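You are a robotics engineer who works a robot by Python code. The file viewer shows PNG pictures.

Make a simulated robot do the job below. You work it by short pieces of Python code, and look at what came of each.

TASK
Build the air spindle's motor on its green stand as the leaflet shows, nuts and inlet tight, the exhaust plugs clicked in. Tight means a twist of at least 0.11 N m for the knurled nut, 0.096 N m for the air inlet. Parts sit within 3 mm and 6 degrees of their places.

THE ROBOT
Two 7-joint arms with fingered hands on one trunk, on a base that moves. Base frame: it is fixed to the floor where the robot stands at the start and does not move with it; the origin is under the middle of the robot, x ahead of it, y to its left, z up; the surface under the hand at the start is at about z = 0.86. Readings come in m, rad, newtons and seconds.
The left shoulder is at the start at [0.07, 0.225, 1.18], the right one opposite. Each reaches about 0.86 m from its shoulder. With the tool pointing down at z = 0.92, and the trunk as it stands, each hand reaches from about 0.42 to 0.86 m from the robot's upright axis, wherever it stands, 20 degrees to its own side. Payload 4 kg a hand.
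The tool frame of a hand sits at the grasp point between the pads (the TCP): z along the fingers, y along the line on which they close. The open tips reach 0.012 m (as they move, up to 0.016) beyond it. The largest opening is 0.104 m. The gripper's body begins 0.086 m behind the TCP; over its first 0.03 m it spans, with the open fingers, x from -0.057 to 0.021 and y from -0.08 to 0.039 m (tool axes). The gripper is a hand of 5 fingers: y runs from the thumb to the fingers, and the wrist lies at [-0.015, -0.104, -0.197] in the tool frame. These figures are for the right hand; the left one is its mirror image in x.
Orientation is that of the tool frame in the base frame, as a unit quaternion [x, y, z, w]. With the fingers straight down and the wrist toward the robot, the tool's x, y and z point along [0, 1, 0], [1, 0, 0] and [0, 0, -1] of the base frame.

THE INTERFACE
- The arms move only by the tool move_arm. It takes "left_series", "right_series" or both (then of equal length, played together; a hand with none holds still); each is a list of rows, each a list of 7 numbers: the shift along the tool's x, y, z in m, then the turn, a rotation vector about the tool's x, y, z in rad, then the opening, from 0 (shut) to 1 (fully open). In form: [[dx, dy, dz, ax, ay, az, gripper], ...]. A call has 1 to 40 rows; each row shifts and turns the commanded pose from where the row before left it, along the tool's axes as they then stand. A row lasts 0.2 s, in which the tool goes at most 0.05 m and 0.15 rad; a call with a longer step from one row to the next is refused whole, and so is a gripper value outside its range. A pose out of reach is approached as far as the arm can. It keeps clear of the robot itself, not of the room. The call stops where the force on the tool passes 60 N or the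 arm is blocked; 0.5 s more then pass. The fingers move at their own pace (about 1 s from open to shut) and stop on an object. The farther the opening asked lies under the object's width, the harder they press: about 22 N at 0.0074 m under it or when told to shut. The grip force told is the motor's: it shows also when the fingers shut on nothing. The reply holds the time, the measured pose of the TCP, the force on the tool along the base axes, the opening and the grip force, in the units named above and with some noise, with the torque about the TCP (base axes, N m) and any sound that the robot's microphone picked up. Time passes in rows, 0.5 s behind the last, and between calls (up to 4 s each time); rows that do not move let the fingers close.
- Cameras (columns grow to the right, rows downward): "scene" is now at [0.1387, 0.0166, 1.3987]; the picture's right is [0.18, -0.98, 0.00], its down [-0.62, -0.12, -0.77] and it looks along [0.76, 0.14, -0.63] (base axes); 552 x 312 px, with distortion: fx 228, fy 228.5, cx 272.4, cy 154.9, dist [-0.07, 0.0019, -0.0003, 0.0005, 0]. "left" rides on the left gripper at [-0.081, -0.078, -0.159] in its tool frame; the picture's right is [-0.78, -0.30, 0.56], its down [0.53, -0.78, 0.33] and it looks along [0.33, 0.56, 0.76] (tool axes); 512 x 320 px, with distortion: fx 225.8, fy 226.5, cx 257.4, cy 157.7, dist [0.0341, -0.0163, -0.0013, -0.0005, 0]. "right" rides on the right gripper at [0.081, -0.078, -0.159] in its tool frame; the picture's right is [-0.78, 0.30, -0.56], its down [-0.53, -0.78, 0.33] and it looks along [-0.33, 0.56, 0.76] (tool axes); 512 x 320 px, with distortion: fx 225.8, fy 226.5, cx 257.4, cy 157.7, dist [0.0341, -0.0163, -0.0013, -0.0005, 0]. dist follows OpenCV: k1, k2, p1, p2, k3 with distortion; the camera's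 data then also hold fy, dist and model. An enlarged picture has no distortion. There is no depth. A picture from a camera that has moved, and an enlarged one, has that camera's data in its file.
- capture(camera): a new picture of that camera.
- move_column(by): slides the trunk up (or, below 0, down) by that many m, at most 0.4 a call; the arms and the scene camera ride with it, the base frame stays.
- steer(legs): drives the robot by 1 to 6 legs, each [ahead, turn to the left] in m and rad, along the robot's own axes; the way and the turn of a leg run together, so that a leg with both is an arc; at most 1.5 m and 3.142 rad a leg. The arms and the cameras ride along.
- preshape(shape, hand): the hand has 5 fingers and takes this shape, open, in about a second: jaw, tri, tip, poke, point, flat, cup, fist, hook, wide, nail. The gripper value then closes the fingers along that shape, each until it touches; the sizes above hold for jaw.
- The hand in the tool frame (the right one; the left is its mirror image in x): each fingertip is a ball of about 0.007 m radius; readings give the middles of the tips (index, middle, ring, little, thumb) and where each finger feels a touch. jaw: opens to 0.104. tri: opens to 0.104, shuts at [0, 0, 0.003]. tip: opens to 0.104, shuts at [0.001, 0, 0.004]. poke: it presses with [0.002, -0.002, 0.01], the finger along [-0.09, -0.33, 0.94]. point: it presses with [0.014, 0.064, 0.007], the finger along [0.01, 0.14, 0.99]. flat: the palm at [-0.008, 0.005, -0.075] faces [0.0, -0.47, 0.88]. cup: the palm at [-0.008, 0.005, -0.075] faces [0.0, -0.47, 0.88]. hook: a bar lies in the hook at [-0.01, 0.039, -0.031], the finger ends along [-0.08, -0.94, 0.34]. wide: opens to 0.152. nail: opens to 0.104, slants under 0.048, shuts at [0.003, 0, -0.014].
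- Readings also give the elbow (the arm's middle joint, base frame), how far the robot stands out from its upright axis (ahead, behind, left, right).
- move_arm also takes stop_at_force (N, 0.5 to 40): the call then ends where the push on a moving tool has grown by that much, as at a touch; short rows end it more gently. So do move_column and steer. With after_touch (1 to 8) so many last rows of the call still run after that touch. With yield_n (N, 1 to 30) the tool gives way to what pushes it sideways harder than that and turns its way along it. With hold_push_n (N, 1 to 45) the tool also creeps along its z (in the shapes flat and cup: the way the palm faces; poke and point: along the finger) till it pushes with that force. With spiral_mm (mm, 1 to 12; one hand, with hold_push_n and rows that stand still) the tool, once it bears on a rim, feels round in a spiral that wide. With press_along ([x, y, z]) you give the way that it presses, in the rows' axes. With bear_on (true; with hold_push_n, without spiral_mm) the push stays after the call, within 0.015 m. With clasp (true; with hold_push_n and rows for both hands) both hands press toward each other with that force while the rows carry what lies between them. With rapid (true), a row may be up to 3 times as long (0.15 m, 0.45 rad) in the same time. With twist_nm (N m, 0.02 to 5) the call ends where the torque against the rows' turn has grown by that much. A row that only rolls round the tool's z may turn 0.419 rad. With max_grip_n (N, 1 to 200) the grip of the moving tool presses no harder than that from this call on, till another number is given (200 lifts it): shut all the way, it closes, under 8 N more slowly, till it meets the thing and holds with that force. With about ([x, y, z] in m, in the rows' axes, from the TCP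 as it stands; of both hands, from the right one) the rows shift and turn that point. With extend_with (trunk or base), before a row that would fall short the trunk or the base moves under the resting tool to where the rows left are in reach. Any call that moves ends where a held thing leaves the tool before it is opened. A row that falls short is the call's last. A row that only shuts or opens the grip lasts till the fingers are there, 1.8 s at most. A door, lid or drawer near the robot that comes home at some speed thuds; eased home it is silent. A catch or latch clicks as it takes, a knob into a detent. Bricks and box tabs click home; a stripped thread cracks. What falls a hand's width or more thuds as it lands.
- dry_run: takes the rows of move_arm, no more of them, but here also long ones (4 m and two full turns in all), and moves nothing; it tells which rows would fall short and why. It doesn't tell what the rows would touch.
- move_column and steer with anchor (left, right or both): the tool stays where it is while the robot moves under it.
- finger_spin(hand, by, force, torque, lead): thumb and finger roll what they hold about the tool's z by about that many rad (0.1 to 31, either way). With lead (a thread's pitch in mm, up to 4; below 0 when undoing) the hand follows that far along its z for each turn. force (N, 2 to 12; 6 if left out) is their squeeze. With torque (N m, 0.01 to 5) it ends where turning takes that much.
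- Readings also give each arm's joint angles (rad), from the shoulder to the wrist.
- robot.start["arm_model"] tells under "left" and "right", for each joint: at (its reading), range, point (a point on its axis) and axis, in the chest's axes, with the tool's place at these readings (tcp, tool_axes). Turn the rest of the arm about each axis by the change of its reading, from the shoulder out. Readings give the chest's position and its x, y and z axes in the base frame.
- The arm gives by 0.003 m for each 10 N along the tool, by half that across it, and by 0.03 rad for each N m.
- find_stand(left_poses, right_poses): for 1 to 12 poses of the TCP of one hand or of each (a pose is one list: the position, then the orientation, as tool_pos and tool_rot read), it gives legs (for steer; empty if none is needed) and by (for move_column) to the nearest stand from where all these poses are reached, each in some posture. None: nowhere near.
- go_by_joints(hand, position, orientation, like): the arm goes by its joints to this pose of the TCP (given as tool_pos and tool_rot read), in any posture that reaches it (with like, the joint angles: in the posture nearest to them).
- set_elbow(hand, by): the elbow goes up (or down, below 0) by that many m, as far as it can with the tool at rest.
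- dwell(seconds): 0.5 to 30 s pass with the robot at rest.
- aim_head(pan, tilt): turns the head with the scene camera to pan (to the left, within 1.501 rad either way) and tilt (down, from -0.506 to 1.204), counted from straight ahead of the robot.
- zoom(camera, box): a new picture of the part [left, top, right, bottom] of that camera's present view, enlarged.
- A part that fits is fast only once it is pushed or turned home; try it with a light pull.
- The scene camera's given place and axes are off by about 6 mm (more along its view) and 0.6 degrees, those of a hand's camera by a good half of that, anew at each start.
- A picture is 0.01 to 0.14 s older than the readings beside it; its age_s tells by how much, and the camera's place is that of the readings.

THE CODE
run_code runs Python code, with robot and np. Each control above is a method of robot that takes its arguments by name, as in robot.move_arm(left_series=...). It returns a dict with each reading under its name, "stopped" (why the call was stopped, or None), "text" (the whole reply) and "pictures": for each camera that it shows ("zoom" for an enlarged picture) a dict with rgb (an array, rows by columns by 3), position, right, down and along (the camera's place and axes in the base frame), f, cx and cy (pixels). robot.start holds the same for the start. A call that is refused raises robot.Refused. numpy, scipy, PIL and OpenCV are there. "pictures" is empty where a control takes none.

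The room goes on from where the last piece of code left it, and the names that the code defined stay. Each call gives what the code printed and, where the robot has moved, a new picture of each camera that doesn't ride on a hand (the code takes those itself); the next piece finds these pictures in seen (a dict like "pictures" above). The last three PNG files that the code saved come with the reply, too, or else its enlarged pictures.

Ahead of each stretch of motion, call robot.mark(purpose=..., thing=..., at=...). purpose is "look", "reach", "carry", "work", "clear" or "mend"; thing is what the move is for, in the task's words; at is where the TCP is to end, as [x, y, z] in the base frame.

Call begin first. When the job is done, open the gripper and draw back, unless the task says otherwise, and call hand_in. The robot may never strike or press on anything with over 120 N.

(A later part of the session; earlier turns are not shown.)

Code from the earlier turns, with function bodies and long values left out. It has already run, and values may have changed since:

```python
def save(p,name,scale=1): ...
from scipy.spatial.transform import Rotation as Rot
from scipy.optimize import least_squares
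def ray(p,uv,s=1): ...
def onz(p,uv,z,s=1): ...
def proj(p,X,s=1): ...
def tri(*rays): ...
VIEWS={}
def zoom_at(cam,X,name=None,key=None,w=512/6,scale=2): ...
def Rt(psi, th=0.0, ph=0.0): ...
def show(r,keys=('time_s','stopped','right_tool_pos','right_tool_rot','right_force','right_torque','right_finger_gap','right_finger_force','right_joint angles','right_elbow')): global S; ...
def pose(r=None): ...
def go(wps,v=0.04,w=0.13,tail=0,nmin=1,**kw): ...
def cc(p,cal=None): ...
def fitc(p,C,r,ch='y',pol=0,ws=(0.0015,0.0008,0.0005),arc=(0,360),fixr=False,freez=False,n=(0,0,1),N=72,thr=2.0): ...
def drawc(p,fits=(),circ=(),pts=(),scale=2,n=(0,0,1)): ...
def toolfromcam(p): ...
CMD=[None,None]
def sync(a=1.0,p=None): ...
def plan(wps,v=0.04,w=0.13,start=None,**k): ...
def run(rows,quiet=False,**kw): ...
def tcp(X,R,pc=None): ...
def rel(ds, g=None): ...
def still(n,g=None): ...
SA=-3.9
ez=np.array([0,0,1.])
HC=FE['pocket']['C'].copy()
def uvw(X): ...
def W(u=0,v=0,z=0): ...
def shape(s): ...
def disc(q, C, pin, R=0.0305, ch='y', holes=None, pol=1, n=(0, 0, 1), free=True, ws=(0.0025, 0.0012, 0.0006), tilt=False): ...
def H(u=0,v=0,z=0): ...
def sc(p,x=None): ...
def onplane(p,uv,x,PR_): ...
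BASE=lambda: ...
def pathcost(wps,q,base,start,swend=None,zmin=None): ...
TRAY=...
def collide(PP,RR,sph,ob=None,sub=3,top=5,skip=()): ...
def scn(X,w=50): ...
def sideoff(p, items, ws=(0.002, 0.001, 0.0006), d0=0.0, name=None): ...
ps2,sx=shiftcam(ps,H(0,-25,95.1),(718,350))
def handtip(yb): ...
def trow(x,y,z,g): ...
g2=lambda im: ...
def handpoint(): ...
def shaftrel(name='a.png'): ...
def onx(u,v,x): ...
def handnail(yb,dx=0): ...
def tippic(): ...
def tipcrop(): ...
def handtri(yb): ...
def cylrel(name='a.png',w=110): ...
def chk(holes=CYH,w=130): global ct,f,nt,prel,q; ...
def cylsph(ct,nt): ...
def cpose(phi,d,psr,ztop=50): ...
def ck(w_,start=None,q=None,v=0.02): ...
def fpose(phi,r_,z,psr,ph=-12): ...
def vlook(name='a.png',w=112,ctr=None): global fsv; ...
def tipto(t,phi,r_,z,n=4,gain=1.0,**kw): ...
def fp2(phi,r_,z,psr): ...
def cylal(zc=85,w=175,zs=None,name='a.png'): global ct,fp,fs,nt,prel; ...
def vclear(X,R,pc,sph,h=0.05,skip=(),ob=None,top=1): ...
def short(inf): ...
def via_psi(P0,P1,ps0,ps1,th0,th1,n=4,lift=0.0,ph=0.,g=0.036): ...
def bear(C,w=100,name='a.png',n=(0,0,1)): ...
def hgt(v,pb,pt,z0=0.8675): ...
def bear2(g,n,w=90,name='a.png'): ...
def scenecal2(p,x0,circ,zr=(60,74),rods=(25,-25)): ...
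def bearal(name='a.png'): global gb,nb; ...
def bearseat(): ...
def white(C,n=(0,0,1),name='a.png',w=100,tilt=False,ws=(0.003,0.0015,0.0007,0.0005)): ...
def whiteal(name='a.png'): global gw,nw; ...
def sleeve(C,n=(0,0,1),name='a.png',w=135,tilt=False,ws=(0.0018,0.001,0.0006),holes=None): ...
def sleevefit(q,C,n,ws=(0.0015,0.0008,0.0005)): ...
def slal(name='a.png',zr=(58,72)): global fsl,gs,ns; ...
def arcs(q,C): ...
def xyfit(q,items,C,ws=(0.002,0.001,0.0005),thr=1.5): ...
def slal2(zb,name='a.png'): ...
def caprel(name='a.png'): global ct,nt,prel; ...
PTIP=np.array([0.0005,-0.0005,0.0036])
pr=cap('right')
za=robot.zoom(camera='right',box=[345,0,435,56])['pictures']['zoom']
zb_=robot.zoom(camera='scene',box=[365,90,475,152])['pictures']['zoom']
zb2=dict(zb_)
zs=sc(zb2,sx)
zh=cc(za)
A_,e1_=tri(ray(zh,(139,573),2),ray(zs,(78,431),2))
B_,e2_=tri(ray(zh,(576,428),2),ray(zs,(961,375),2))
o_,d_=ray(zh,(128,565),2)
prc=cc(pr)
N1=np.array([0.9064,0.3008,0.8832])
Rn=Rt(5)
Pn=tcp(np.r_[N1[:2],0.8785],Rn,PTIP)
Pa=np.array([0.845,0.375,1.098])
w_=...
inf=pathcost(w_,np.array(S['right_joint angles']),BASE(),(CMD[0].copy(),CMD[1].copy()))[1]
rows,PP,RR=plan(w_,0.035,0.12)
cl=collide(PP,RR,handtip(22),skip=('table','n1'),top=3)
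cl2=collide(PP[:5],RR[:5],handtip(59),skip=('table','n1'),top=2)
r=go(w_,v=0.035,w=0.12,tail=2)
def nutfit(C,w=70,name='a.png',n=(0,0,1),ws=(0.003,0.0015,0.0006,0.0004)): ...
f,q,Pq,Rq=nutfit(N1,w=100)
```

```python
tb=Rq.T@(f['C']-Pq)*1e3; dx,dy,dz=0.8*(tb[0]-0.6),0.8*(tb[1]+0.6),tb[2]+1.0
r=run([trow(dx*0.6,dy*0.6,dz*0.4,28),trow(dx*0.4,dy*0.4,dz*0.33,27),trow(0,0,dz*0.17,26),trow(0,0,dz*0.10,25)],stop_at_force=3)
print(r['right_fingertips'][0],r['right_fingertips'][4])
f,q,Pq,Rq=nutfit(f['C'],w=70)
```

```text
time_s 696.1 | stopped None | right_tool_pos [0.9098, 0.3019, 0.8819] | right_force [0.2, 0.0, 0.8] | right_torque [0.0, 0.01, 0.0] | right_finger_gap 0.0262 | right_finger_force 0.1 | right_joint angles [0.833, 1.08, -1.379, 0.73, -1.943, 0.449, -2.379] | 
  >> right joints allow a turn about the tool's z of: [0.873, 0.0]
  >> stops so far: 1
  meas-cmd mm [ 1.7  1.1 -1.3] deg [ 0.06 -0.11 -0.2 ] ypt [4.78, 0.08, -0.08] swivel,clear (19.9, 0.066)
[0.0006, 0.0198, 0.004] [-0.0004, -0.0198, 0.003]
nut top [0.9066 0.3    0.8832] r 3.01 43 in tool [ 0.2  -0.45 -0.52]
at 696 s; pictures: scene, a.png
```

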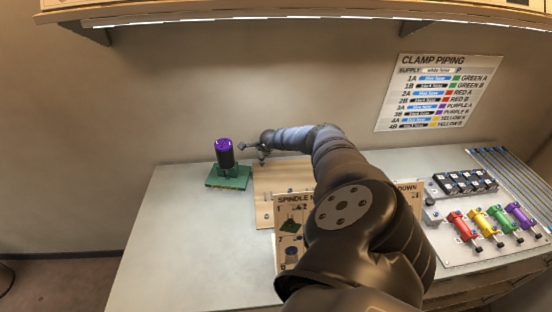

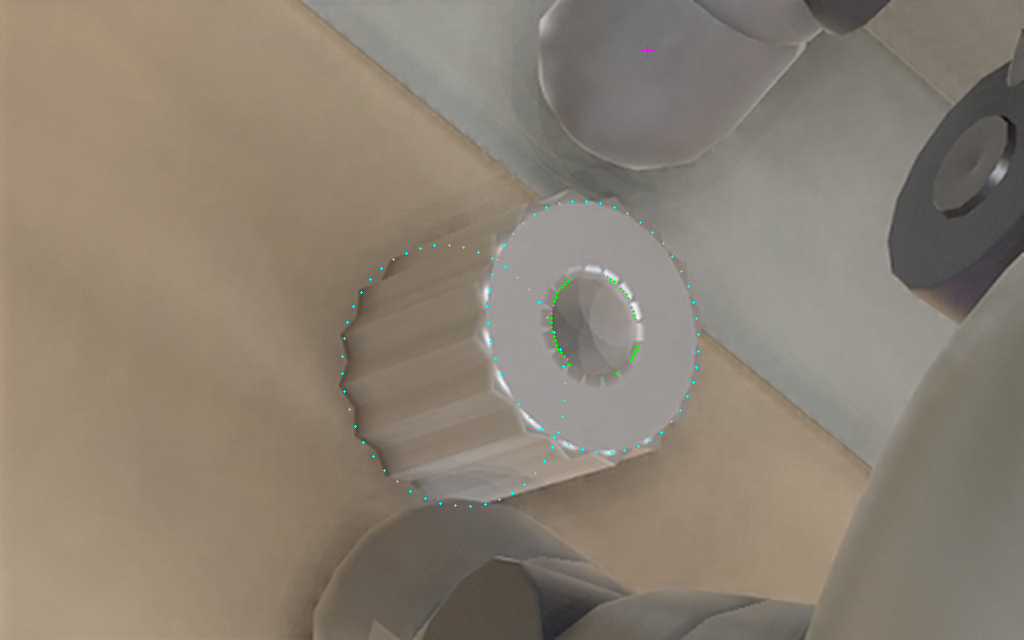

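```python
r=run(still(1,0.0),max_grip_n=7); print(r['right_fingertips'][0],r['right_fingertips'][4],r.get('right_touch'))
assert r['right_finger_force']>4 and r['right_finger_gap']>0.005
robot.mark(purpose='carry',thing='knurled nut',at=[float(x) for x in H(0,25,108)])
r=run(rel([[0,0,0.003],[0,0,0.006],[-0.001,0,0.008]],0.0)+still(1,0.0)); print(r['right_fingertips'][0],r['right_fingertips'][4],r.get('right_touch'))
P_,R_=pose(); f,q,Pq,Rq=nutfit(P_+R_@np.array([0.0004,-0.0004,-0.0007]),w=60,ws=(0.001,0.0006,0.0004)); VIEWS['nut_held']=q
```

```text
time_s 697.9 | stopped None | right_tool_pos [0.9099, 0.3017, 0.882] | right_force [0.0, 0.8, 0.4] | right_torque [-0.04, 0.01, 0.0] | right_finger_gap 0.0129 | right_finger_force 7.3 | right_joint angles [0.833, 1.082, -1.379, 0.731, -1.943, 0.449, -2.377] | 
  >> right_mean force: [-0.09, 0.24, 0.3]
  >> right_touch: [[0.0018, 0.0069, 0.004], -, -, -, [0.0004, -0.009, 0.003]]
  >> right joints allow a turn about the tool's z of: [0.873, 0.0]
  >> stops so far: 1
  meas-cmd mm [ 1.8  0.9 -1.2] deg [ 0.06 -0.11 -0.2 ] ypt [4.78, 0.08, -0.08] swivel,clear (20.0, 0.067)
[0.0007, 0.0105, 0.0041] [0.0004, -0.0134, 0.0036] [[0.0018, 0.0069, 0.004], None, None, None, [0.0004, -0.009, 0.003]]
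time_s 698.9 | stopped None | right_tool_pos [0.9082, 0.3005, 0.9007] | right_force [-0.2, -0.4, -1.0] | right_torque [0.01, 0.02, 0.01] | right_finger_gap 0.0129 | right_finger_force 7.1 | right_joint angles [0.855, 1.129, -1.381, 0.81, -1.986, 0.485, -2.33] | 
  >> right_touch: [[0.0008, 0.0071, 0.0042], -, -, -, [-0.0005, -0.0094, 0.0036]]
  >> right joints allow a turn about the tool's z of: [0.873, 0.0]
  >> stops so far: 1
  meas-cmd mm [ 1.1 -0.3  0.5] deg [-0.03 -0.03 -0.2 ] ypt [4.78, -0.0, -0.0] swivel,clear (19.3, 0.078)
[0.0007, 0.0105, 0.0041] [0.0004, -0.0134, 0.0036] [[0.0008, 0.0071, 0.0042], None, None, None, [-0.0005, -0.0094, 0.0036]]
nut top [0.9071 0.3018 0.9014] r 2.57 4 in tool [ 0.29  0.41 -2.05]
at 699 s; pictures: scene, a.png
```

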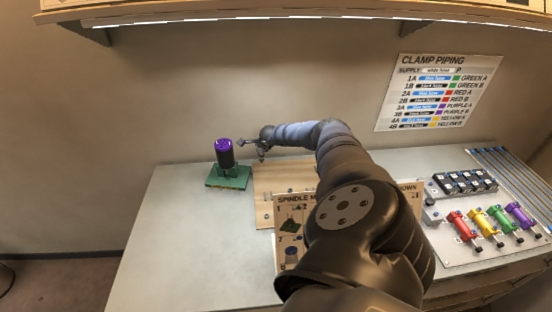

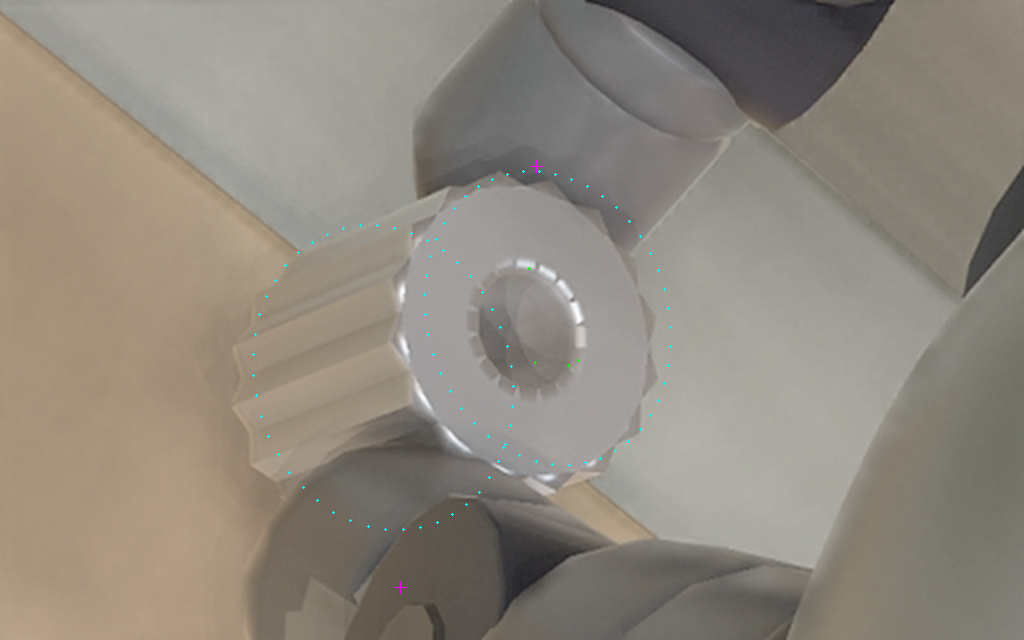

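```python
q=cc(VIEWS['nut_held']); Pq,Rq=toolfromcam(VIEWS['nut_held'])
top=[(498,172),(551,180),(598,209),(635,256),(655,318),(660,381),(641,433),(603,472),(551,494),None,None,(416,407),(394,340),(393,279),(411,226),(449,187)]
bot={11:(251,464),12:(232,406),13:(234,351)}
def nutpts(x,rp,hb,sg):
    C=Pq+Rq@(x[:3]*1e-3); Rm=Rq@Rot.from_rotvec([x[3],x[4],0]).as_matrix(); a=x[5]+sg*np.arange(16)*np.pi/8
    ring=np.c_[np.cos(a),np.sin(a),0*a]*rp*1e-3
    return C+(ring+[0,0,0.0004])@Rm.T, C+(ring+[0,0,hb*1e-3])@Rm.T, C
for sg in(1,-1):
  best=None
  for a0 in np.arange(0,6.28,0.8):
    def fn(x):
        T,B,C=nutpts(x,x[6],15.4,sg); pt=proj(q,T,2); pb=proj(q,B,2)
        return np.concatenate([pt[i]-u for i,u in enumerate(top) if u]+[pb[i]-u for i,u in bot.items()]+[proj(q,C,2)-(526.5,329)]+[[(x[2]+0.6)*10]])
    s=least_squares(fn,[0.4,-1,-0.6,0,0,a0,8],loss='soft_l1',f_scale=2)
    if best is None or s.cost<best.cost: best=s
  print(sg,best.x.round(3),np.sqrt(np.mean(best.fun**2)).round(2))
```

```text
1 [ 0.283  0.009 -0.638  0.035  0.019  0.993  8.129] 2.4
-1 [ 0.438  0.006 -0.544  5.962  5.712  0.537  7.77 ] 3.51
at 699 s; pictures: none, as the robot has not moved
```

```python
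NT=np.array([0.0008,-0.0006,-0.0018]); NB=NT+[0.0002,-0.0003,0.0157]; TRAY.pop('n1',None)
RN=Rt(-45); PN1=tcp(H(0,25.3,103),RN,NB)
NS=np.array([[NT[0],NT[1],z,0.008] for z in(0.003,0.008)])
w_=[(CMD[0]+[-0.012,-0.003,0.06],CMD[1],0),(np.array([0.872,0.315,1.045]),Rt(-12),0),(np.array([0.860,0.38,1.093]),Rt(-34),0),(PN1+[0,-0.025,0.009],RN,0),(PN1,RN,0)]
inf=pathcost(w_,np.array(S['right_joint angles']),BASE(),(CMD[0].copy(),CMD[1].copy()))[1]; print(short(inf))
rows,PP,RR=plan(w_,0.032,0.12); cl=collide(PP,RR,np.vstack([NS,handtip(12)]),top=4,skip=('table',)); print(cl)
assert inf['mg']>0.05 and cl[0][1]>3
r=go(w_,v=0.032,w=0.12,tail=1); print(r['right_fingertips'][0],r['right_fingertips'][4],r.get('right_touch'))
q=zoom_at('right',H(0,25,102),w=70); ps=sc(scn(H(0,25,100),26),sx); Pq,Rq=toolfromcam(q)
save({'rgb':g2(drawc(q,circ=[(Pq+Rq@NT,0.0073),(Pq+Rq@NB,0.008)],pts=[H(0,25,95.1)]))},'a.png')
save({'rgb':g2(drawc(ps,circ=[(Pq+Rq@NT,0.0073),(Pq+Rq@NB,0.008)],pts=[H(0,25,95.1)]))},'b.png')
```

```text
{'n': 10.0, 'mg': 0.34, 'elb': -0.064, 'clr': 0.093, 'err': 0.0, 'wall': -0.024, 'sw': -10.0, 'q': array([ 1.27,  0.85, -1.26,  0.98, -2.42,  1.65, -1.39])}
[('rodL', np.float64(5.8), 12, [1.0, -1.0, 8.0]), ('wall', np.float64(14.6), 1, [-9.0, 32.0, -80.0]), ('housing', np.float64(17.9), 12, [1.0, -1.0, 8.0]), ('rodR', np.float64(19.7), 10, [1.0, -1.0, 8.0])]
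time_s 701.9 | stopped None | right_tool_pos [0.8587, 0.4656, 1.0813] | right_force [-0.6, 0.2, -0.1] | right_torque [-0.03, 0.01, 0.01] | right_finger_gap 0.013 | right_finger_force 7.1 | right_joint angles [1.292, 0.845, -1.29, 0.969, -2.396, 1.648, -1.395] | 
  >> right_touch: [[0.001, 0.0072, 0.0033], -, -, -, [0.0006, -0.0092, 0.0027]]
  >> right joints allow a turn about the tool's z of: [0.524, -1.396]
  >> stops so far: 1
  meas-cmd mm [ 0.6 -1.3  0.4] deg [0.   0.   0.18] ypt [-44.82, -0.0, -0.0] swivel,clear (-8.3, 0.121)
[0.0007, 0.0105, 0.0041] [0.0012, -0.0134, 0.0017] [[0.001, 0.0072, 0.0033], None, None, None, [0.0006, -0.0092, 0.0027]]
at 702 s; pictures: scene, a.png, b.png
```

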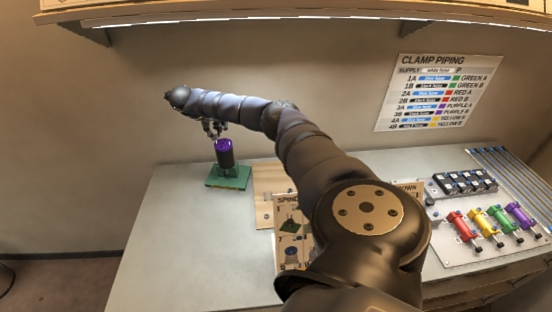

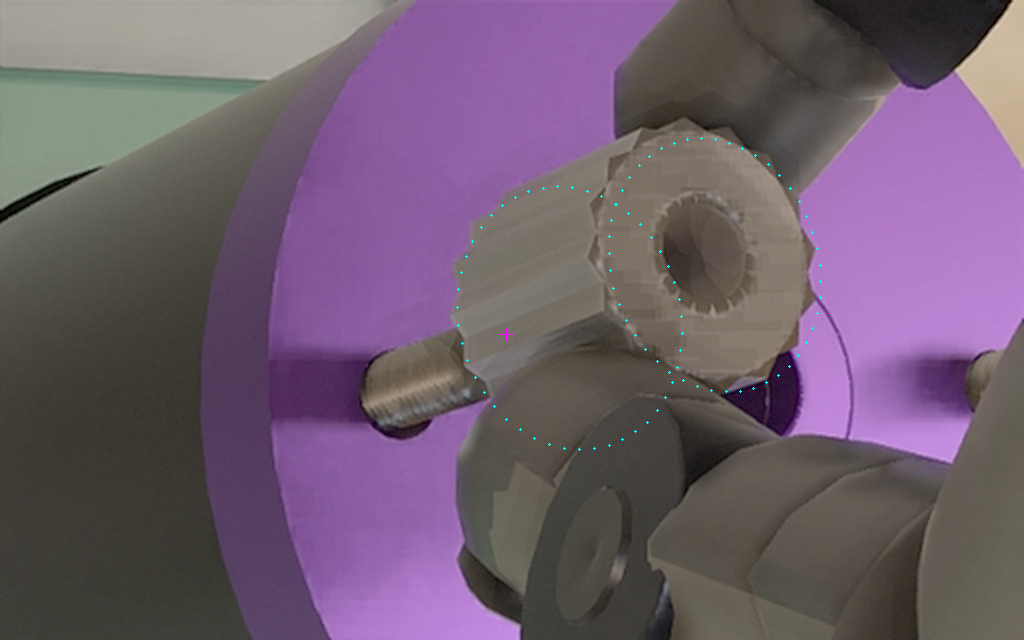

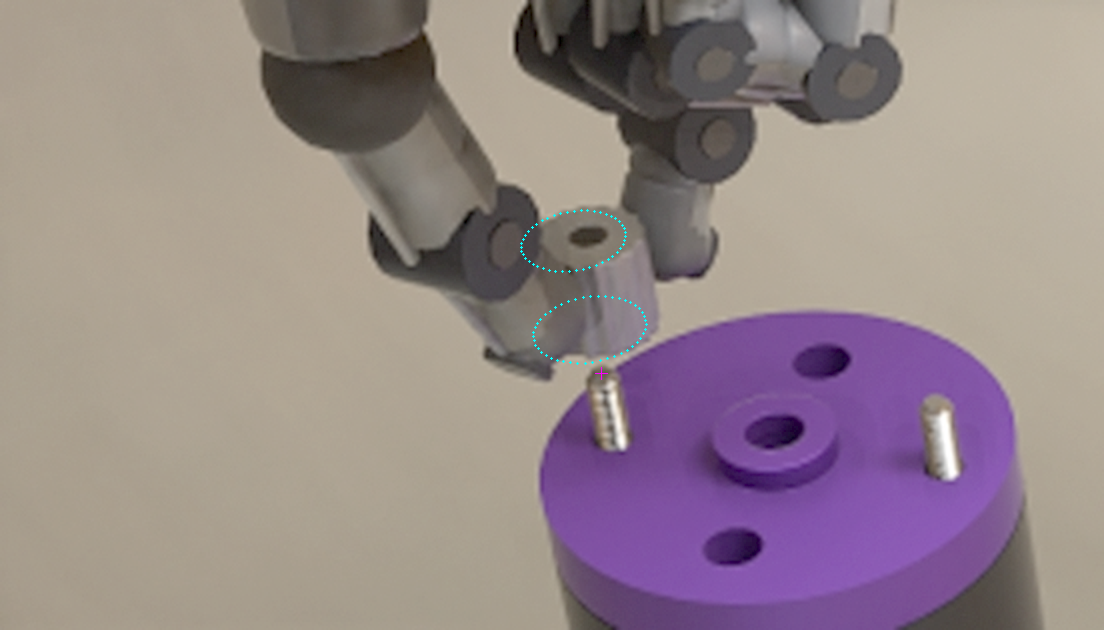

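```python
def side_of(p,uv,X,s=2):
    # sideways offset (mm) of the pixel's ray from the upright line through X, and the height where it passes it
    o,d=ray(p,uv,s); v=X-o; v[2]=0; L=np.linalg.norm(v); v/=L; sd=np.cross(ez,v); t=L/(d@v); Y=o+d*t
    return (Y-X)@sd*1e3,(Y[2]-HC[2])*1e3,uvw(sd)[:2]
def combine(a,sa,b,sb): return np.linalg.solve(np.array([sa,sb]),[a,b])
qc=cc(q); RL=H(0,25,0)
print('hand rod',sideoff(qc,[[(RL,(84,90),0.0025)]],name='c.png'),'nut top',side_of(qc,(706,253),RL))
print('scene rod',sideoff(ps,[[(RL,(84,93),0.0025)]]),'tip',side_of(ps,(603,372),RL),'nut top',side_of(ps,(588,236),RL),'right edge',side_of(ps,(643,245),RL),side_of(ps,(659,316),RL))
top=[(683,117),(728,127),(768,154),(797,192),(814,246),(815,300),(799,346),(766,379),(724,393),None,None,None,None,(590,204),(607,160),(641,129)]
bot={10:(490,396),11:(466,366),12:(451,316),13:(454,266),14:(472,221)}
def nutpnp(q,top,bot,cen,zt):
    global Pq,Rq
    Pq,Rq=toolfromcam(q); qc=cc(q); best=None
    for a0 in np.arange(0,6.28,0.8):
        def fn(x):
            T,B,C=nutpts(x,x[6],x[7],1); pt=proj(qc,T,2); pb=proj(qc,B,2)
            return np.concatenate([pt[i]-u for i,u in enumerate(top) if u]+[pb[i]-u for i,u in bot.items()]+[proj(qc,C,2)-cen]+[[(x[2]-zt)*10,(x[7]-15.6)*5]])
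        s=least_squares(fn,[0.4,-1,zt,0,0,a0,8,15.6],loss='soft_l1',f_scale=2)
        if best is None or s.cost<best.cost: best=s
    x=best.x; print(x.round(3),np.sqrt(np.mean(best.fun**2)).round(2)); T,B,C=nutpts(x,x[6],x[7],1); return C,B.mean(0)
for sh in(-1,0,1):
    Ct,Cb_=nutpnp(q,top,{k+sh:v for k,v in bot.items()},(706,253),-1.8); print(sh,uvw(Ct-RL)*1e3,uvw(Cb_-RL)*1e3)
```

```text
hand rod ([(np.float64(-0.98), [12], 0.11)], array([0.96, 0.29, 0.  ])) nut top (np.float64(0.5390268426452783), np.float64(118.41966975552532), array([0.957, 0.29 ]))
scene rod ([(np.float64(1.02), [11], 0.18)], array([-0.42,  0.91,  0.  ])) tip (np.float64(-0.3544157060477109), np.float64(95.12796638167531), array([-0.4247,  0.9053])) nut top (np.float64(-2.210759273494871), np.float64(119.09926639438062), array([-0.4247,  0.9053])) right edge (np.float64(-9.483533041708792), np.float64(115.87807833299335), array([-0.4247,  0.9053])) (np.float64(-9.721619846532281), np.float64(103.12476701928652), array([-0.4247,  0.9053]))
[ 1.768 -0.487 -1.809 10.365 -6.833 -5.271  7.937 16.42 ] 8.57
-1 [  0.3694   0.6704 118.9671] [  2.8384   0.8898 102.7358]
[ 1.605 -0.279 -1.807  0.019 -0.003  1.032  7.968 16.048] 2.41
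0 [  0.4795   0.4299 118.9652] [  0.1821   0.4953 102.9202]
[ 1.43  -0.12  -1.809  0.129 -0.037  7.318  8.073 16.581] 9.3
1 [  0.5403   0.2016 118.9676] [ -1.6422   0.603  102.5355]
at 702 s; pictures: c.png
```

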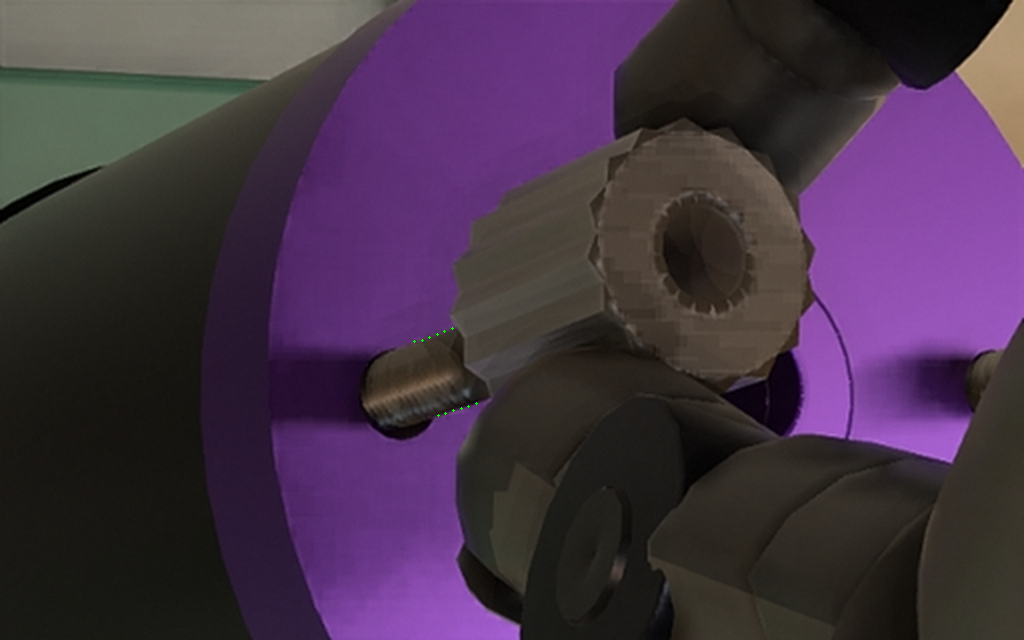

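```python
print('rod R tip in scene',side_of(ps,(936,402),H(0,-25,0)),'rod L base',side_of(ps,(613,440),RL),'hand: hole',uvw(onz(qc,(397,394),HC[2]+0.083,2)-RL)*1e3)
r=run(rel([W(-1.0,0.55,-2.5),W(-0.5,0.3,-2.3)],0)+still(1,0),stop_at_force=2.5)
q=zoom_at('right',H(0,25,100),w=70); ps=sc(scn(H(0,25,98),20),sx); Pq,Rq=toolfromcam(q); qc=cc(q)
NT=np.array([0.0016,-0.00028,-0.0018]); NB=NT+[-0.00005,-0.0003,0.016]
print('nut bottom',uvw(Pq+Rq@NB-RL)*1e3,'rod',sideoff(qc,[[(RL,(84,88),0.0025)]]))
save({'rgb':g2(drawc(q,circ=[(Pq+Rq@NT,0.0073),(Pq+Rq@NB,0.008),(H(0,25,83),0.0029)]))},'a.png')
save({'rgb':g2(ps['rgb'])},'b.png',2)
```

```text
rod R tip in scene (np.float64(-0.128166411590923), np.float64(94.57963608062458), array([-0.3638,  0.9315])) rod L base (np.float64(0.24991068246989218), np.float64(82.7216464431446), array([-0.4247,  0.9053])) hand: hole [-1.7701  1.4156 83.    ]
time_s 702.7 | stopped None | right_tool_pos [0.8584, 0.4691, 1.0754] | right_force [-0.1, 0.9, -0.5] | right_torque [0.0, -0.01, -0.01] | right_finger_gap 0.013 | right_finger_force 6.6 | right_joint angles [1.285, 0.84, -1.292, 0.963, -2.396, 1.639, -1.388] | 
  >> right_touch: [[0.0017, 0.0065, 0.0036], -, -, -, [0.0011, -0.0086, 0.0029]]
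  >> right joints allow a turn about the tool's z of: [0.524, -1.396]
  >> stops so far: 1
  meas-cmd mm [ 1.3  1.4 -0.8] deg [0.   0.   0.12] ypt [-44.82, -0.0, -0.0] swivel,clear (-8.1, 0.118)
nut bottom [-1.3687  2.4517 97.2978] rod ([(np.float64(-0.8), [8], 0.46)], array([0.95, 0.3 , 0.  ]))
at 703 s; pictures: scene, a.png, b.png
```

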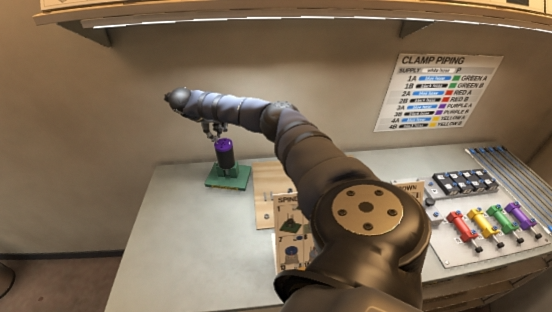

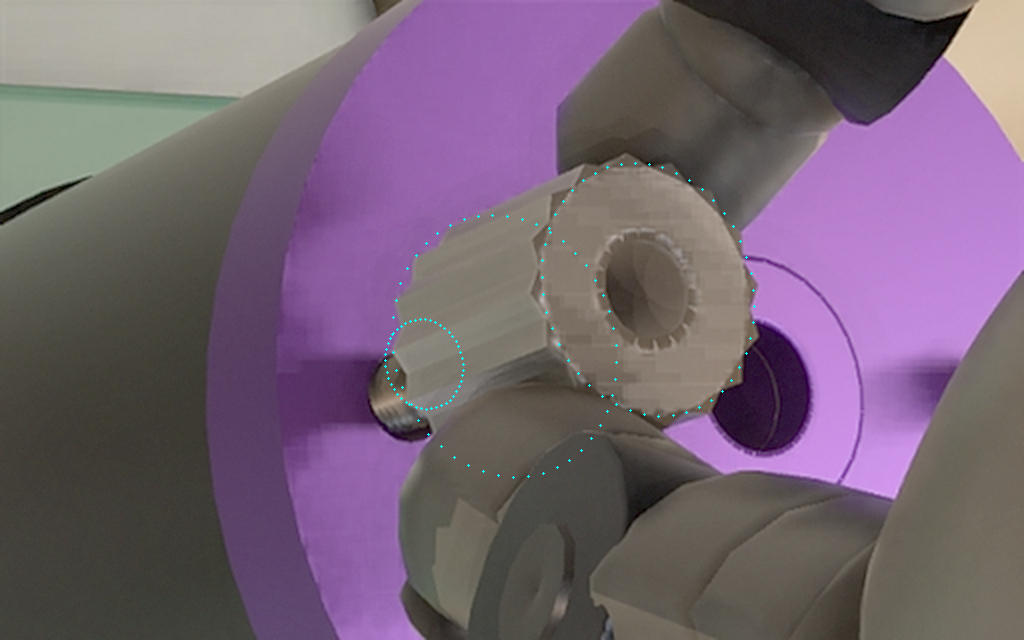

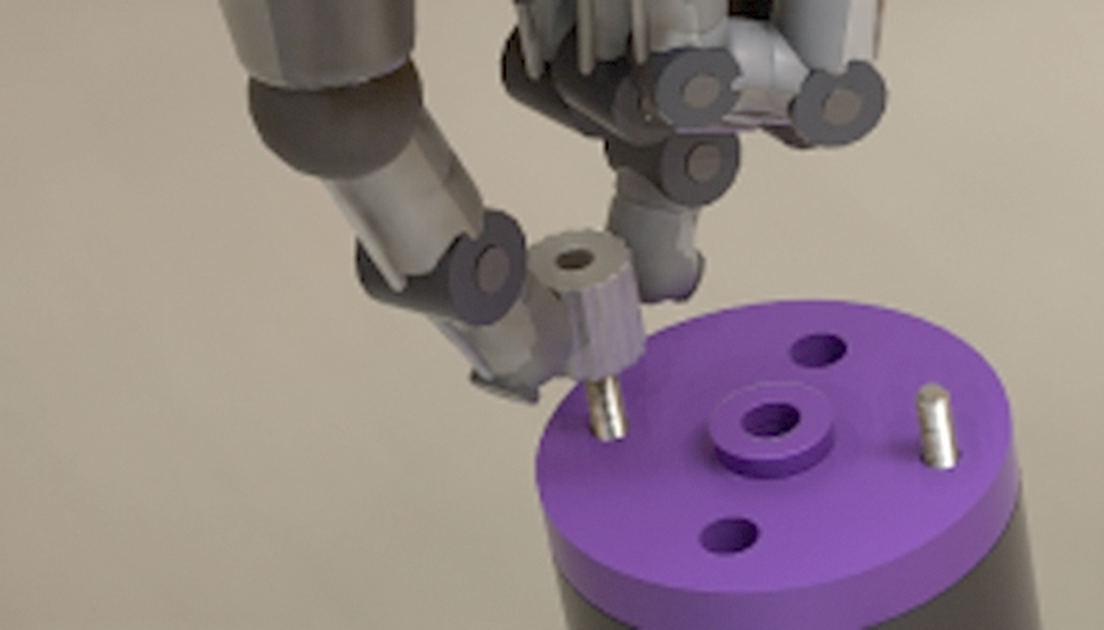

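```python
print('scene: nut top',side_of(ps,(574,260),RL),'right edge',side_of(ps,(645,342),RL)[:2],'rod L base',side_of(ps,(610,432),RL)[:2],'rod R tip',side_of(ps,(932,391),H(0,-25,0))[:2])
print('hand: hole',uvw(onz(qc,(407,396),HC[2]+0.083,2)-RL)*1e3,'nut bottom',uvw(Pq+Rq@NB-RL)*1e3)
q2=zoom_at('right',H(0,5,90),w=135); fk=disc(q2,H(-1.7,1.4,83),SA,holes=[(0.022,0,0.0043,0),(0,0,0.0345,0,'y',0),(0.025,-90,0.0029,0)],ws=(0.0015,0.0008,0.0005),free=False); P2,R2=toolfromcam(q2)
print(uvw(fk['C']-HC)*1e3,fk['pin'],fk['cnt'],'nut',uvw(P2+R2@NB-RL)*1e3); save({'rgb':g2(drawc(q2,[fk]))},'a.png')
```

```text
scene: nut top (np.float64(0.2602065523148026), np.float64(113.40313669366653), array([-0.4233,  0.906 ])) right edge (np.float64(-7.211085331145576), np.float64(96.94220836838285)) rod L base (np.float64(0.2630481527311802), np.float64(82.1031370549441)) rod R tip (np.float64(-0.04964863260423896), np.float64(94.56795064208023))
hand: hole [-2.0967  1.4342 83.    ] nut bottom [-1.3687  2.4517 97.2978]
[-2.0197  1.3396 83.    ] -21.034665754838425 [2, 48, 0] nut [-1.3687  2.4517 97.2978]
at 703 s; pictures: a.png
```

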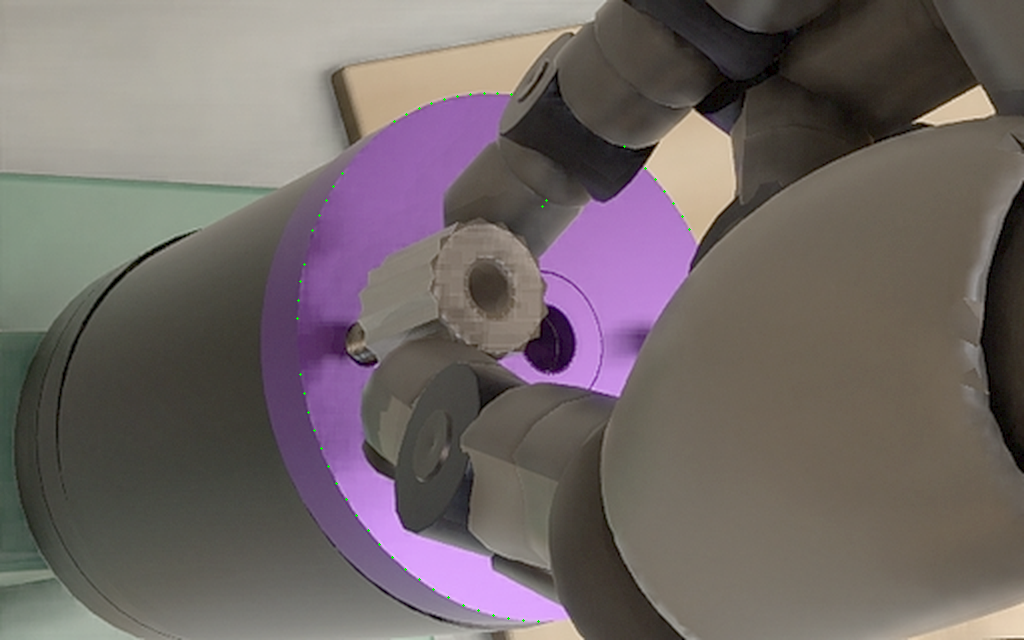

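```python
z0=pose()[0][2]
r=run(rel([W(-0.45,-0.5,-1.2),W(0,0,-1.2),W(0,0,-1.0),W(0,0,-0.8),W(0,0,-0.8),W(0,0,-0.7),W(0,0,-0.7)],0)+still(1,0),stop_at_force=2.2)
print('sank',(z0-pose()[0][2])*1e3,r.get('right_touch'))
def nutlook(rod=RL,z=98,name='a.png',w=70):
    global q,ps,qc,Pq,Rq
    q=zoom_at('right',rod+ez*z*1e-3,w=w); ps=sc(scn(rod+ez*z*1e-3,20),sx); Pq,Rq=toolfromcam(q); qc=cc(q)
    print('model nut bottom',(uvw(Pq+Rq@NB-rod)*1e3).round(2))
    save({'rgb':g2(drawc(q,circ=[(Pq+Rq@NT,0.0073),(Pq+Rq@NB,0.008)]))},name); save({'rgb':g2(ps['rgb'])},'b.png',2)
nutlook()
```

```text
time_s 704.5 | stopped None | right_tool_pos [0.8569, 0.4676, 1.0707] | right_force [0.6, -1.0, 0.5] | right_torque [0.01, 0.01, 0.0] | right_finger_gap 0.0135 | right_finger_force 7.4 | right_joint angles [1.274, 0.838, -1.293, 0.963, -2.396, 1.63, -1.379] | 
  >> right_touch: [[0.0015, 0.007, 0.0043], -, -, -, [0.0003, -0.0089, 0.0011]]
  >> right joints allow a turn about the tool's z of: [0.524, -1.396]
  >> stops so far: 1
  meas-cmd mm [0.4 0.3 0.9] deg [0.   0.   0.12] ypt [-44.82, -0.0, -0.0] swivel,clear (-7.9, 0.116)
sank 4.6999999999999265 [[0.0015, 0.007, 0.0043], None, None, None, [0.0003, -0.0089, 0.0011]]
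model nut bottom [-0.2   2.24 93.06]
at 705 s; pictures: scene, a.png, b.png
```

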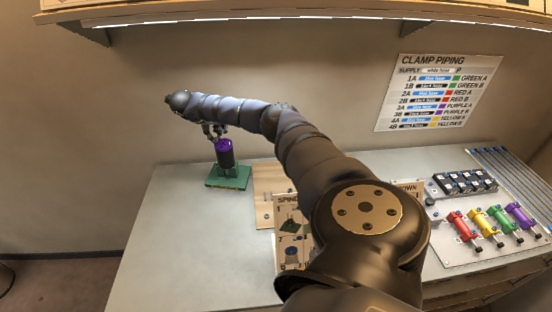

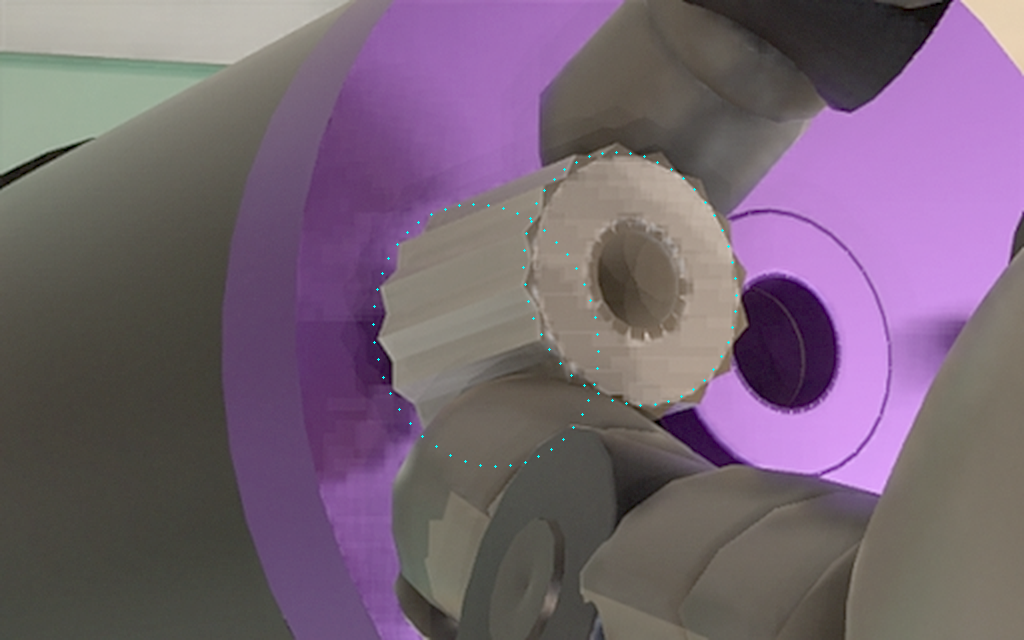

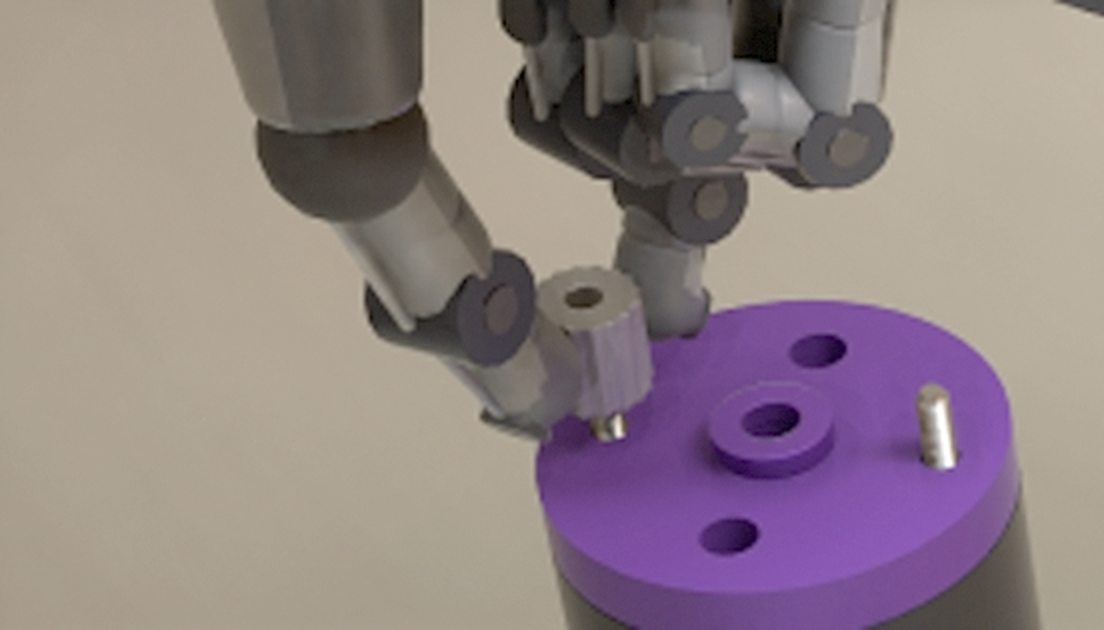

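```python
print('scene: nut top',side_of(ps,(583,297),RL),'right edge',side_of(ps,(653,380),RL)[:2])
def darkblob(ps,uv,rad=26,s=2):
    im=np.asarray(ps['rgb']).astype(float).mean(2); u,v=(np.array(uv)+.5)/s-.5; yy,xx=np.mgrid[:im.shape[0],:im.shape[1]]
    for it in range(3):
        m=((xx-u)/(rad/s))**2+((yy-v)/(0.62*rad/s))**2<1; hi=np.percentile(im[m],80); lo=im[m].min(); w=np.clip((hi-im)/(hi-lo)-0.35,0,1)*m
        u,v=(w*xx).sum()/w.sum(),(w*yy).sum()/w.sum()
    return (np.array([u,v])+.5)*s-.5
uv=darkblob(ps,(583,297)); print(uv,side_of(ps,uv,RL)[:2])
robot.mark(purpose='work',thing='knurled nut',at=[float(x) for x in pose()[0]-ez*0.008])
r=robot.finger_spin(hand='right',by=12.5,force=5,torque=0.05,lead=0.8); print(r['text'])
```

```text
scene: nut top (np.float64(-0.0014324389677206435), np.float64(106.90171647955692), array([-0.424 ,  0.9057])) right edge (np.float64(-7.334651930431239), np.float64(90.10540694615754))
[583.2522 298.1974] (np.float64(-0.0015276701791752188), np.float64(106.68681386361678))
time_s: 736.6
left_tool_pos: [0.0538, 0.9123, 1.3195]
left_tool_rot: [0.342, 0.94, 0.0, 0.002]
left_force: [1.2, -0.5, 0.3]
left_torque: [0.01, 0.0, 0.02]
left_finger_gap: 0.1039
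left_finger_force: 0.0
left_shape: jaw
left_fingertips: [[-0.0062, 0.0581, 0.0024], [0.0113, 0.0587, 0.004], [0.0278, 0.0607, -0.0002], [0.0436, 0.0578, -0.0195], [0.0005, -0.059, 0.0021]]
left_joint angles: [0.96, 1.218, -0.223, 2.157, 1.346, -1.841, 0.654]
left_elbow: [-0.2513, 0.8303, 1.3061]
right_tool_pos: [0.8549, 0.4676, 1.0685]
right_tool_rot: [0.923, 0.384, 0.0, 0.0]
right_force: [0.1, 1.0, 0.9]
right_torque: [0.0, -0.01, 0.0]
right_finger_gap: 0.0216
right_finger_force: 0.1
right_shape: tip
right_fingertips: [[0.0058, 0.0149, 0.0041], [-0.0093, -0.0028, -0.0511], [-0.025, -0.0041, -0.0588], [-0.0373, -0.0059, -0.0656], [-0.0055, -0.0171, 0.0019]]
right_joint angles: [1.271, 0.836, -1.295, 0.963, -2.396, 1.628, -1.377]
right_elbow: [0.5823, 0.2871, 1.2925]
trunk travel left (down, up): [-0.851, 0.089]
robot x, y, heading: [0.0424, 0.3546, 0.878]
stands out: [0.649, 0.27, 0.612, 0.592]
chest position: [0.0424, 0.3534, 1.3559]
chest axes: [[0.6433, 0.7656, -0.0002], [-0.7656, 0.6433, 0.0001], [0.0002, 0.0001, 1.0]]
head pan, tilt: [-1.049, 0.723]
stops so far: 1
fingers rolled: 12.497
strokes: 16
at 737 s; pictures: scene
```

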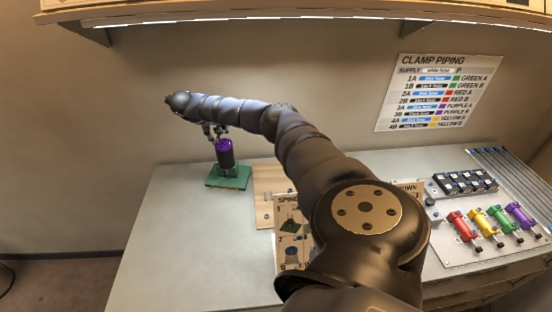

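```python
show(r); sync(1)
nutlook()
def nutz(rod,z):
    uv=darkblob(ps,proj(ps,rod+ez*z*1e-3,2)); a=side_of(ps,uv,rod); print('scene: nut top hole',uv.round(1),'side %.2f height %.2f'%a[:2]); return a[1]
nutz(RL,105.5)
```

```text
time_s 736.6 | stopped None | right_tool_pos [0.8549, 0.4676, 1.0685] | right_tool_rot [0.923, 0.384, 0.0, 0.0] | right_force [0.1, 1.0, 0.9] | right_torque [0.0, -0.01, 0.0] | right_finger_gap 0.0216 | right_finger_force 0.1 | right_joint angles [1.271, 0.836, -1.295, 0.963, -2.396, 1.628, -1.377] | right_elbow [0.5823, 0.2871, 1.2925] | 
  >> stops so far: 1
  >> fingers rolled: 12.497
  >> strokes: 16
model nut bottom [-2.95  1.04 90.57]
scene: nut top hole [613.3 296.6] side -4.27 height 105.90
at 737 s; pictures: a.png, b.png
```

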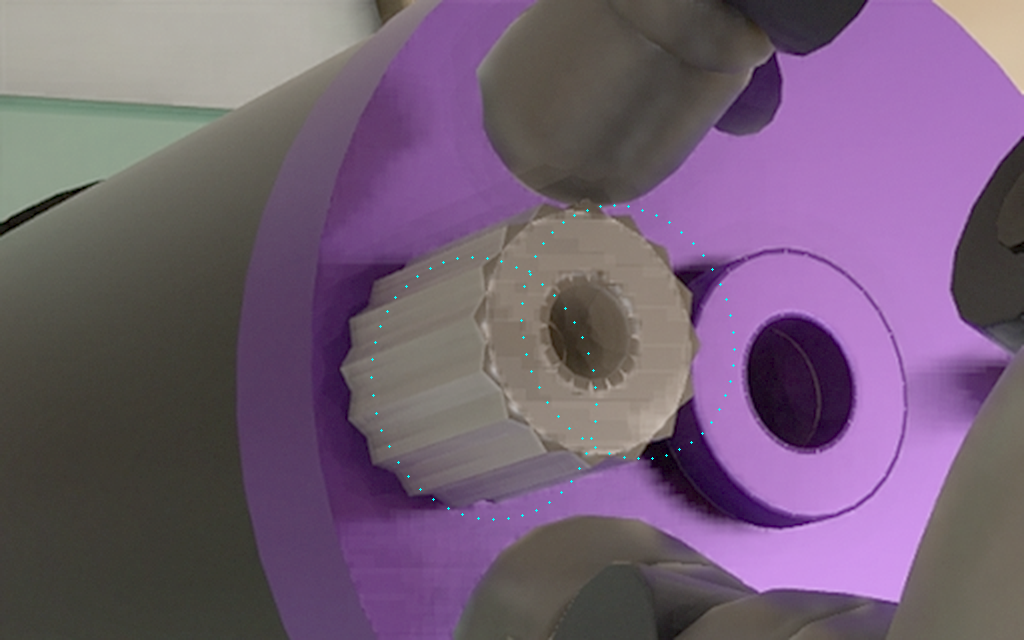

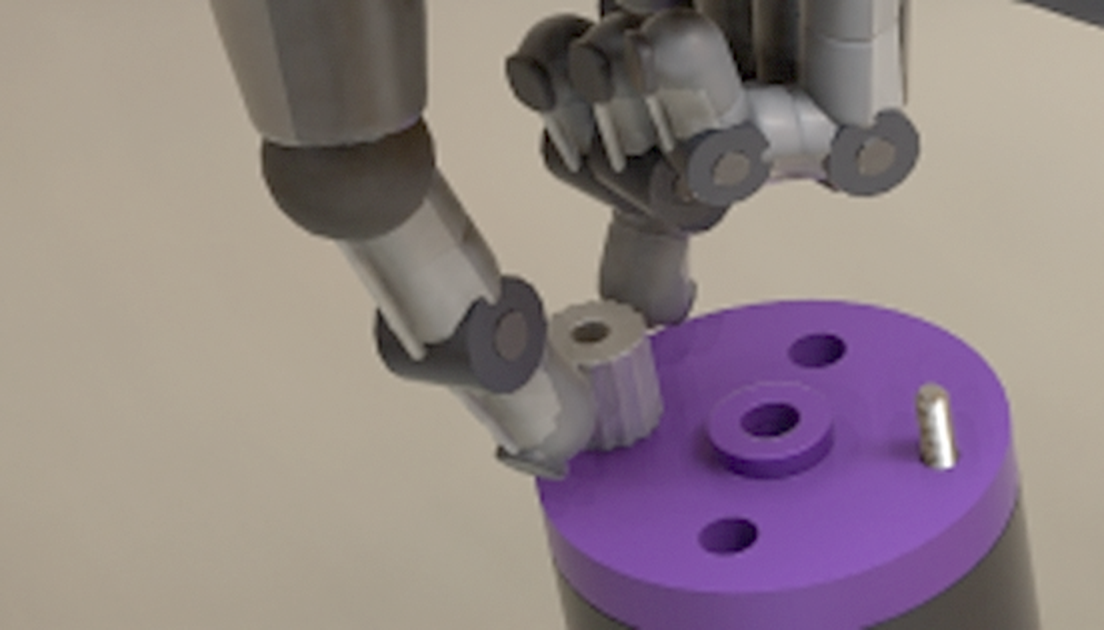

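```python
uv=darkblob(ps,(590,332)); a=side_of(ps,uv,RL); print(uv,a[:2],'rod R tip',side_of(ps,(932,391),H(0,-25,0))[:2],'cap near plug hole',side_of(ps,darkblob(ps,(728,536),40),H(-22,0,0))[:2])
for zt in(a[1]+0.5,):
    X=onz(qc,(591,333),HC[2]+zt*1e-3,2); print('top',uvw(X-RL)*1e3,'in tool',Rq.T@(X-Pq)*1e3)
fk=disc(q,H(-2,1.4,83),SA,holes=[(0,0,0.0345,0,'y',0),(0,0,0.00465,0.0040,'y',1),(0,0,0.0087,0.0040,'y',0)],ws=(0.0015,0.0008,0.0005),free=False); print('cap',uvw(fk['C']-HC)*1e3,fk['cnt'])
rodb=fk['C']+W(0.2,25); print('hand: nut top side/height',side_of(qc,(591,333),rodb)[:2])
print(pose()[0],Pq,[Pq+Rq@np.array(S['right_fingertips'][i])-HC for i in(0,4)])
```

```text
[590.059  333.2671] (np.float64(-0.007350800359437966), np.float64(100.26812712823485)) rod R tip (np.float64(-0.21914409561619244), np.float64(94.5977006218297)) cap near plug hole (np.float64(-0.40342984966565404), np.float64(82.77576489004312))
top [ -1.6337  -0.1919 100.7681] in tool [1.0141 1.1526 4.002 ]
cap [-1.7689 -0.5691 83.    ] [13, 39, 31]
hand: nut top side/height (np.float64(0.050655590957755285), np.float64(100.22428443953757))
[0.8549 0.4676 1.0685] [0.8549 0.4683 1.0688] [array([0.019 , 0.0178, 0.1006]), array([-0.0116,  0.0324,  0.1029])]
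at 737 s; pictures: none, as the robot has not moved
```

```python
r=run([trow(0.4,1.2,0.5,27),trow(0.1,0.4,3.0,27),trow(0,0,2.2,26),trow(0,0,1.0,25)]+still(1,0.025),stop_at_force=3,max_grip_n=200)
print(r['right_fingertips'][0],r['right_fingertips'][4],r.get('right_touch'))
nutlook(z=92)
fk=disc(q,H(-2,0.4,83),SA,holes=[(0,0,0.0345,0,'y',0),(0,0,0.00465,0.0040,'y',1),(0,0,0.0087,0.0040,'y',0)],ws=(0.002,0.001,0.0005),free=False); print('cap',uvw(fk['C']-HC)*1e3,fk['cnt'])
X=fk['C']+W(0.2,25,17.5); print('nut top in tool',Rq.T@(X-Pq)*1e3)
```

```text
time_s 737.9 | stopped None | right_tool_pos [0.8581, 0.4672, 1.0607] | right_force [0.3, -0.7, 0.4] | right_torque [-0.02, -0.01, -0.02] | right_finger_gap 0.0256 | right_finger_force 0.0 | right_joint angles [1.262, 0.829, -1.297, 0.944, -2.398, 1.609, -1.377] | 
  >> right_touch: [[0.0024, 0.0212, 0.0115], -, -, -, -]
  >> right joints allow a turn about the tool's z of: [0.524, -1.396]
  >> stops so far: 1
  meas-cmd mm [ 1.7  0.4 -1.1] deg [0. 0. 0.] ypt [-44.82, -0.0, -0.0] swivel,clear (-7.5, 0.112)
[-0.0003, 0.0186, 0.0034] [0.0002, -0.0196, 0.0034] [[0.0024, 0.0212, 0.0115], None, None, None, None]
model nut bottom [-0.72  2.15 82.61]
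cap [-1.8211  1.7021 83.    ] [6, 41, 23]
nut top in tool [ 0.7182 -1.1439 -3.6881]
at 738 s; pictures: scene, a.png, b.png
```

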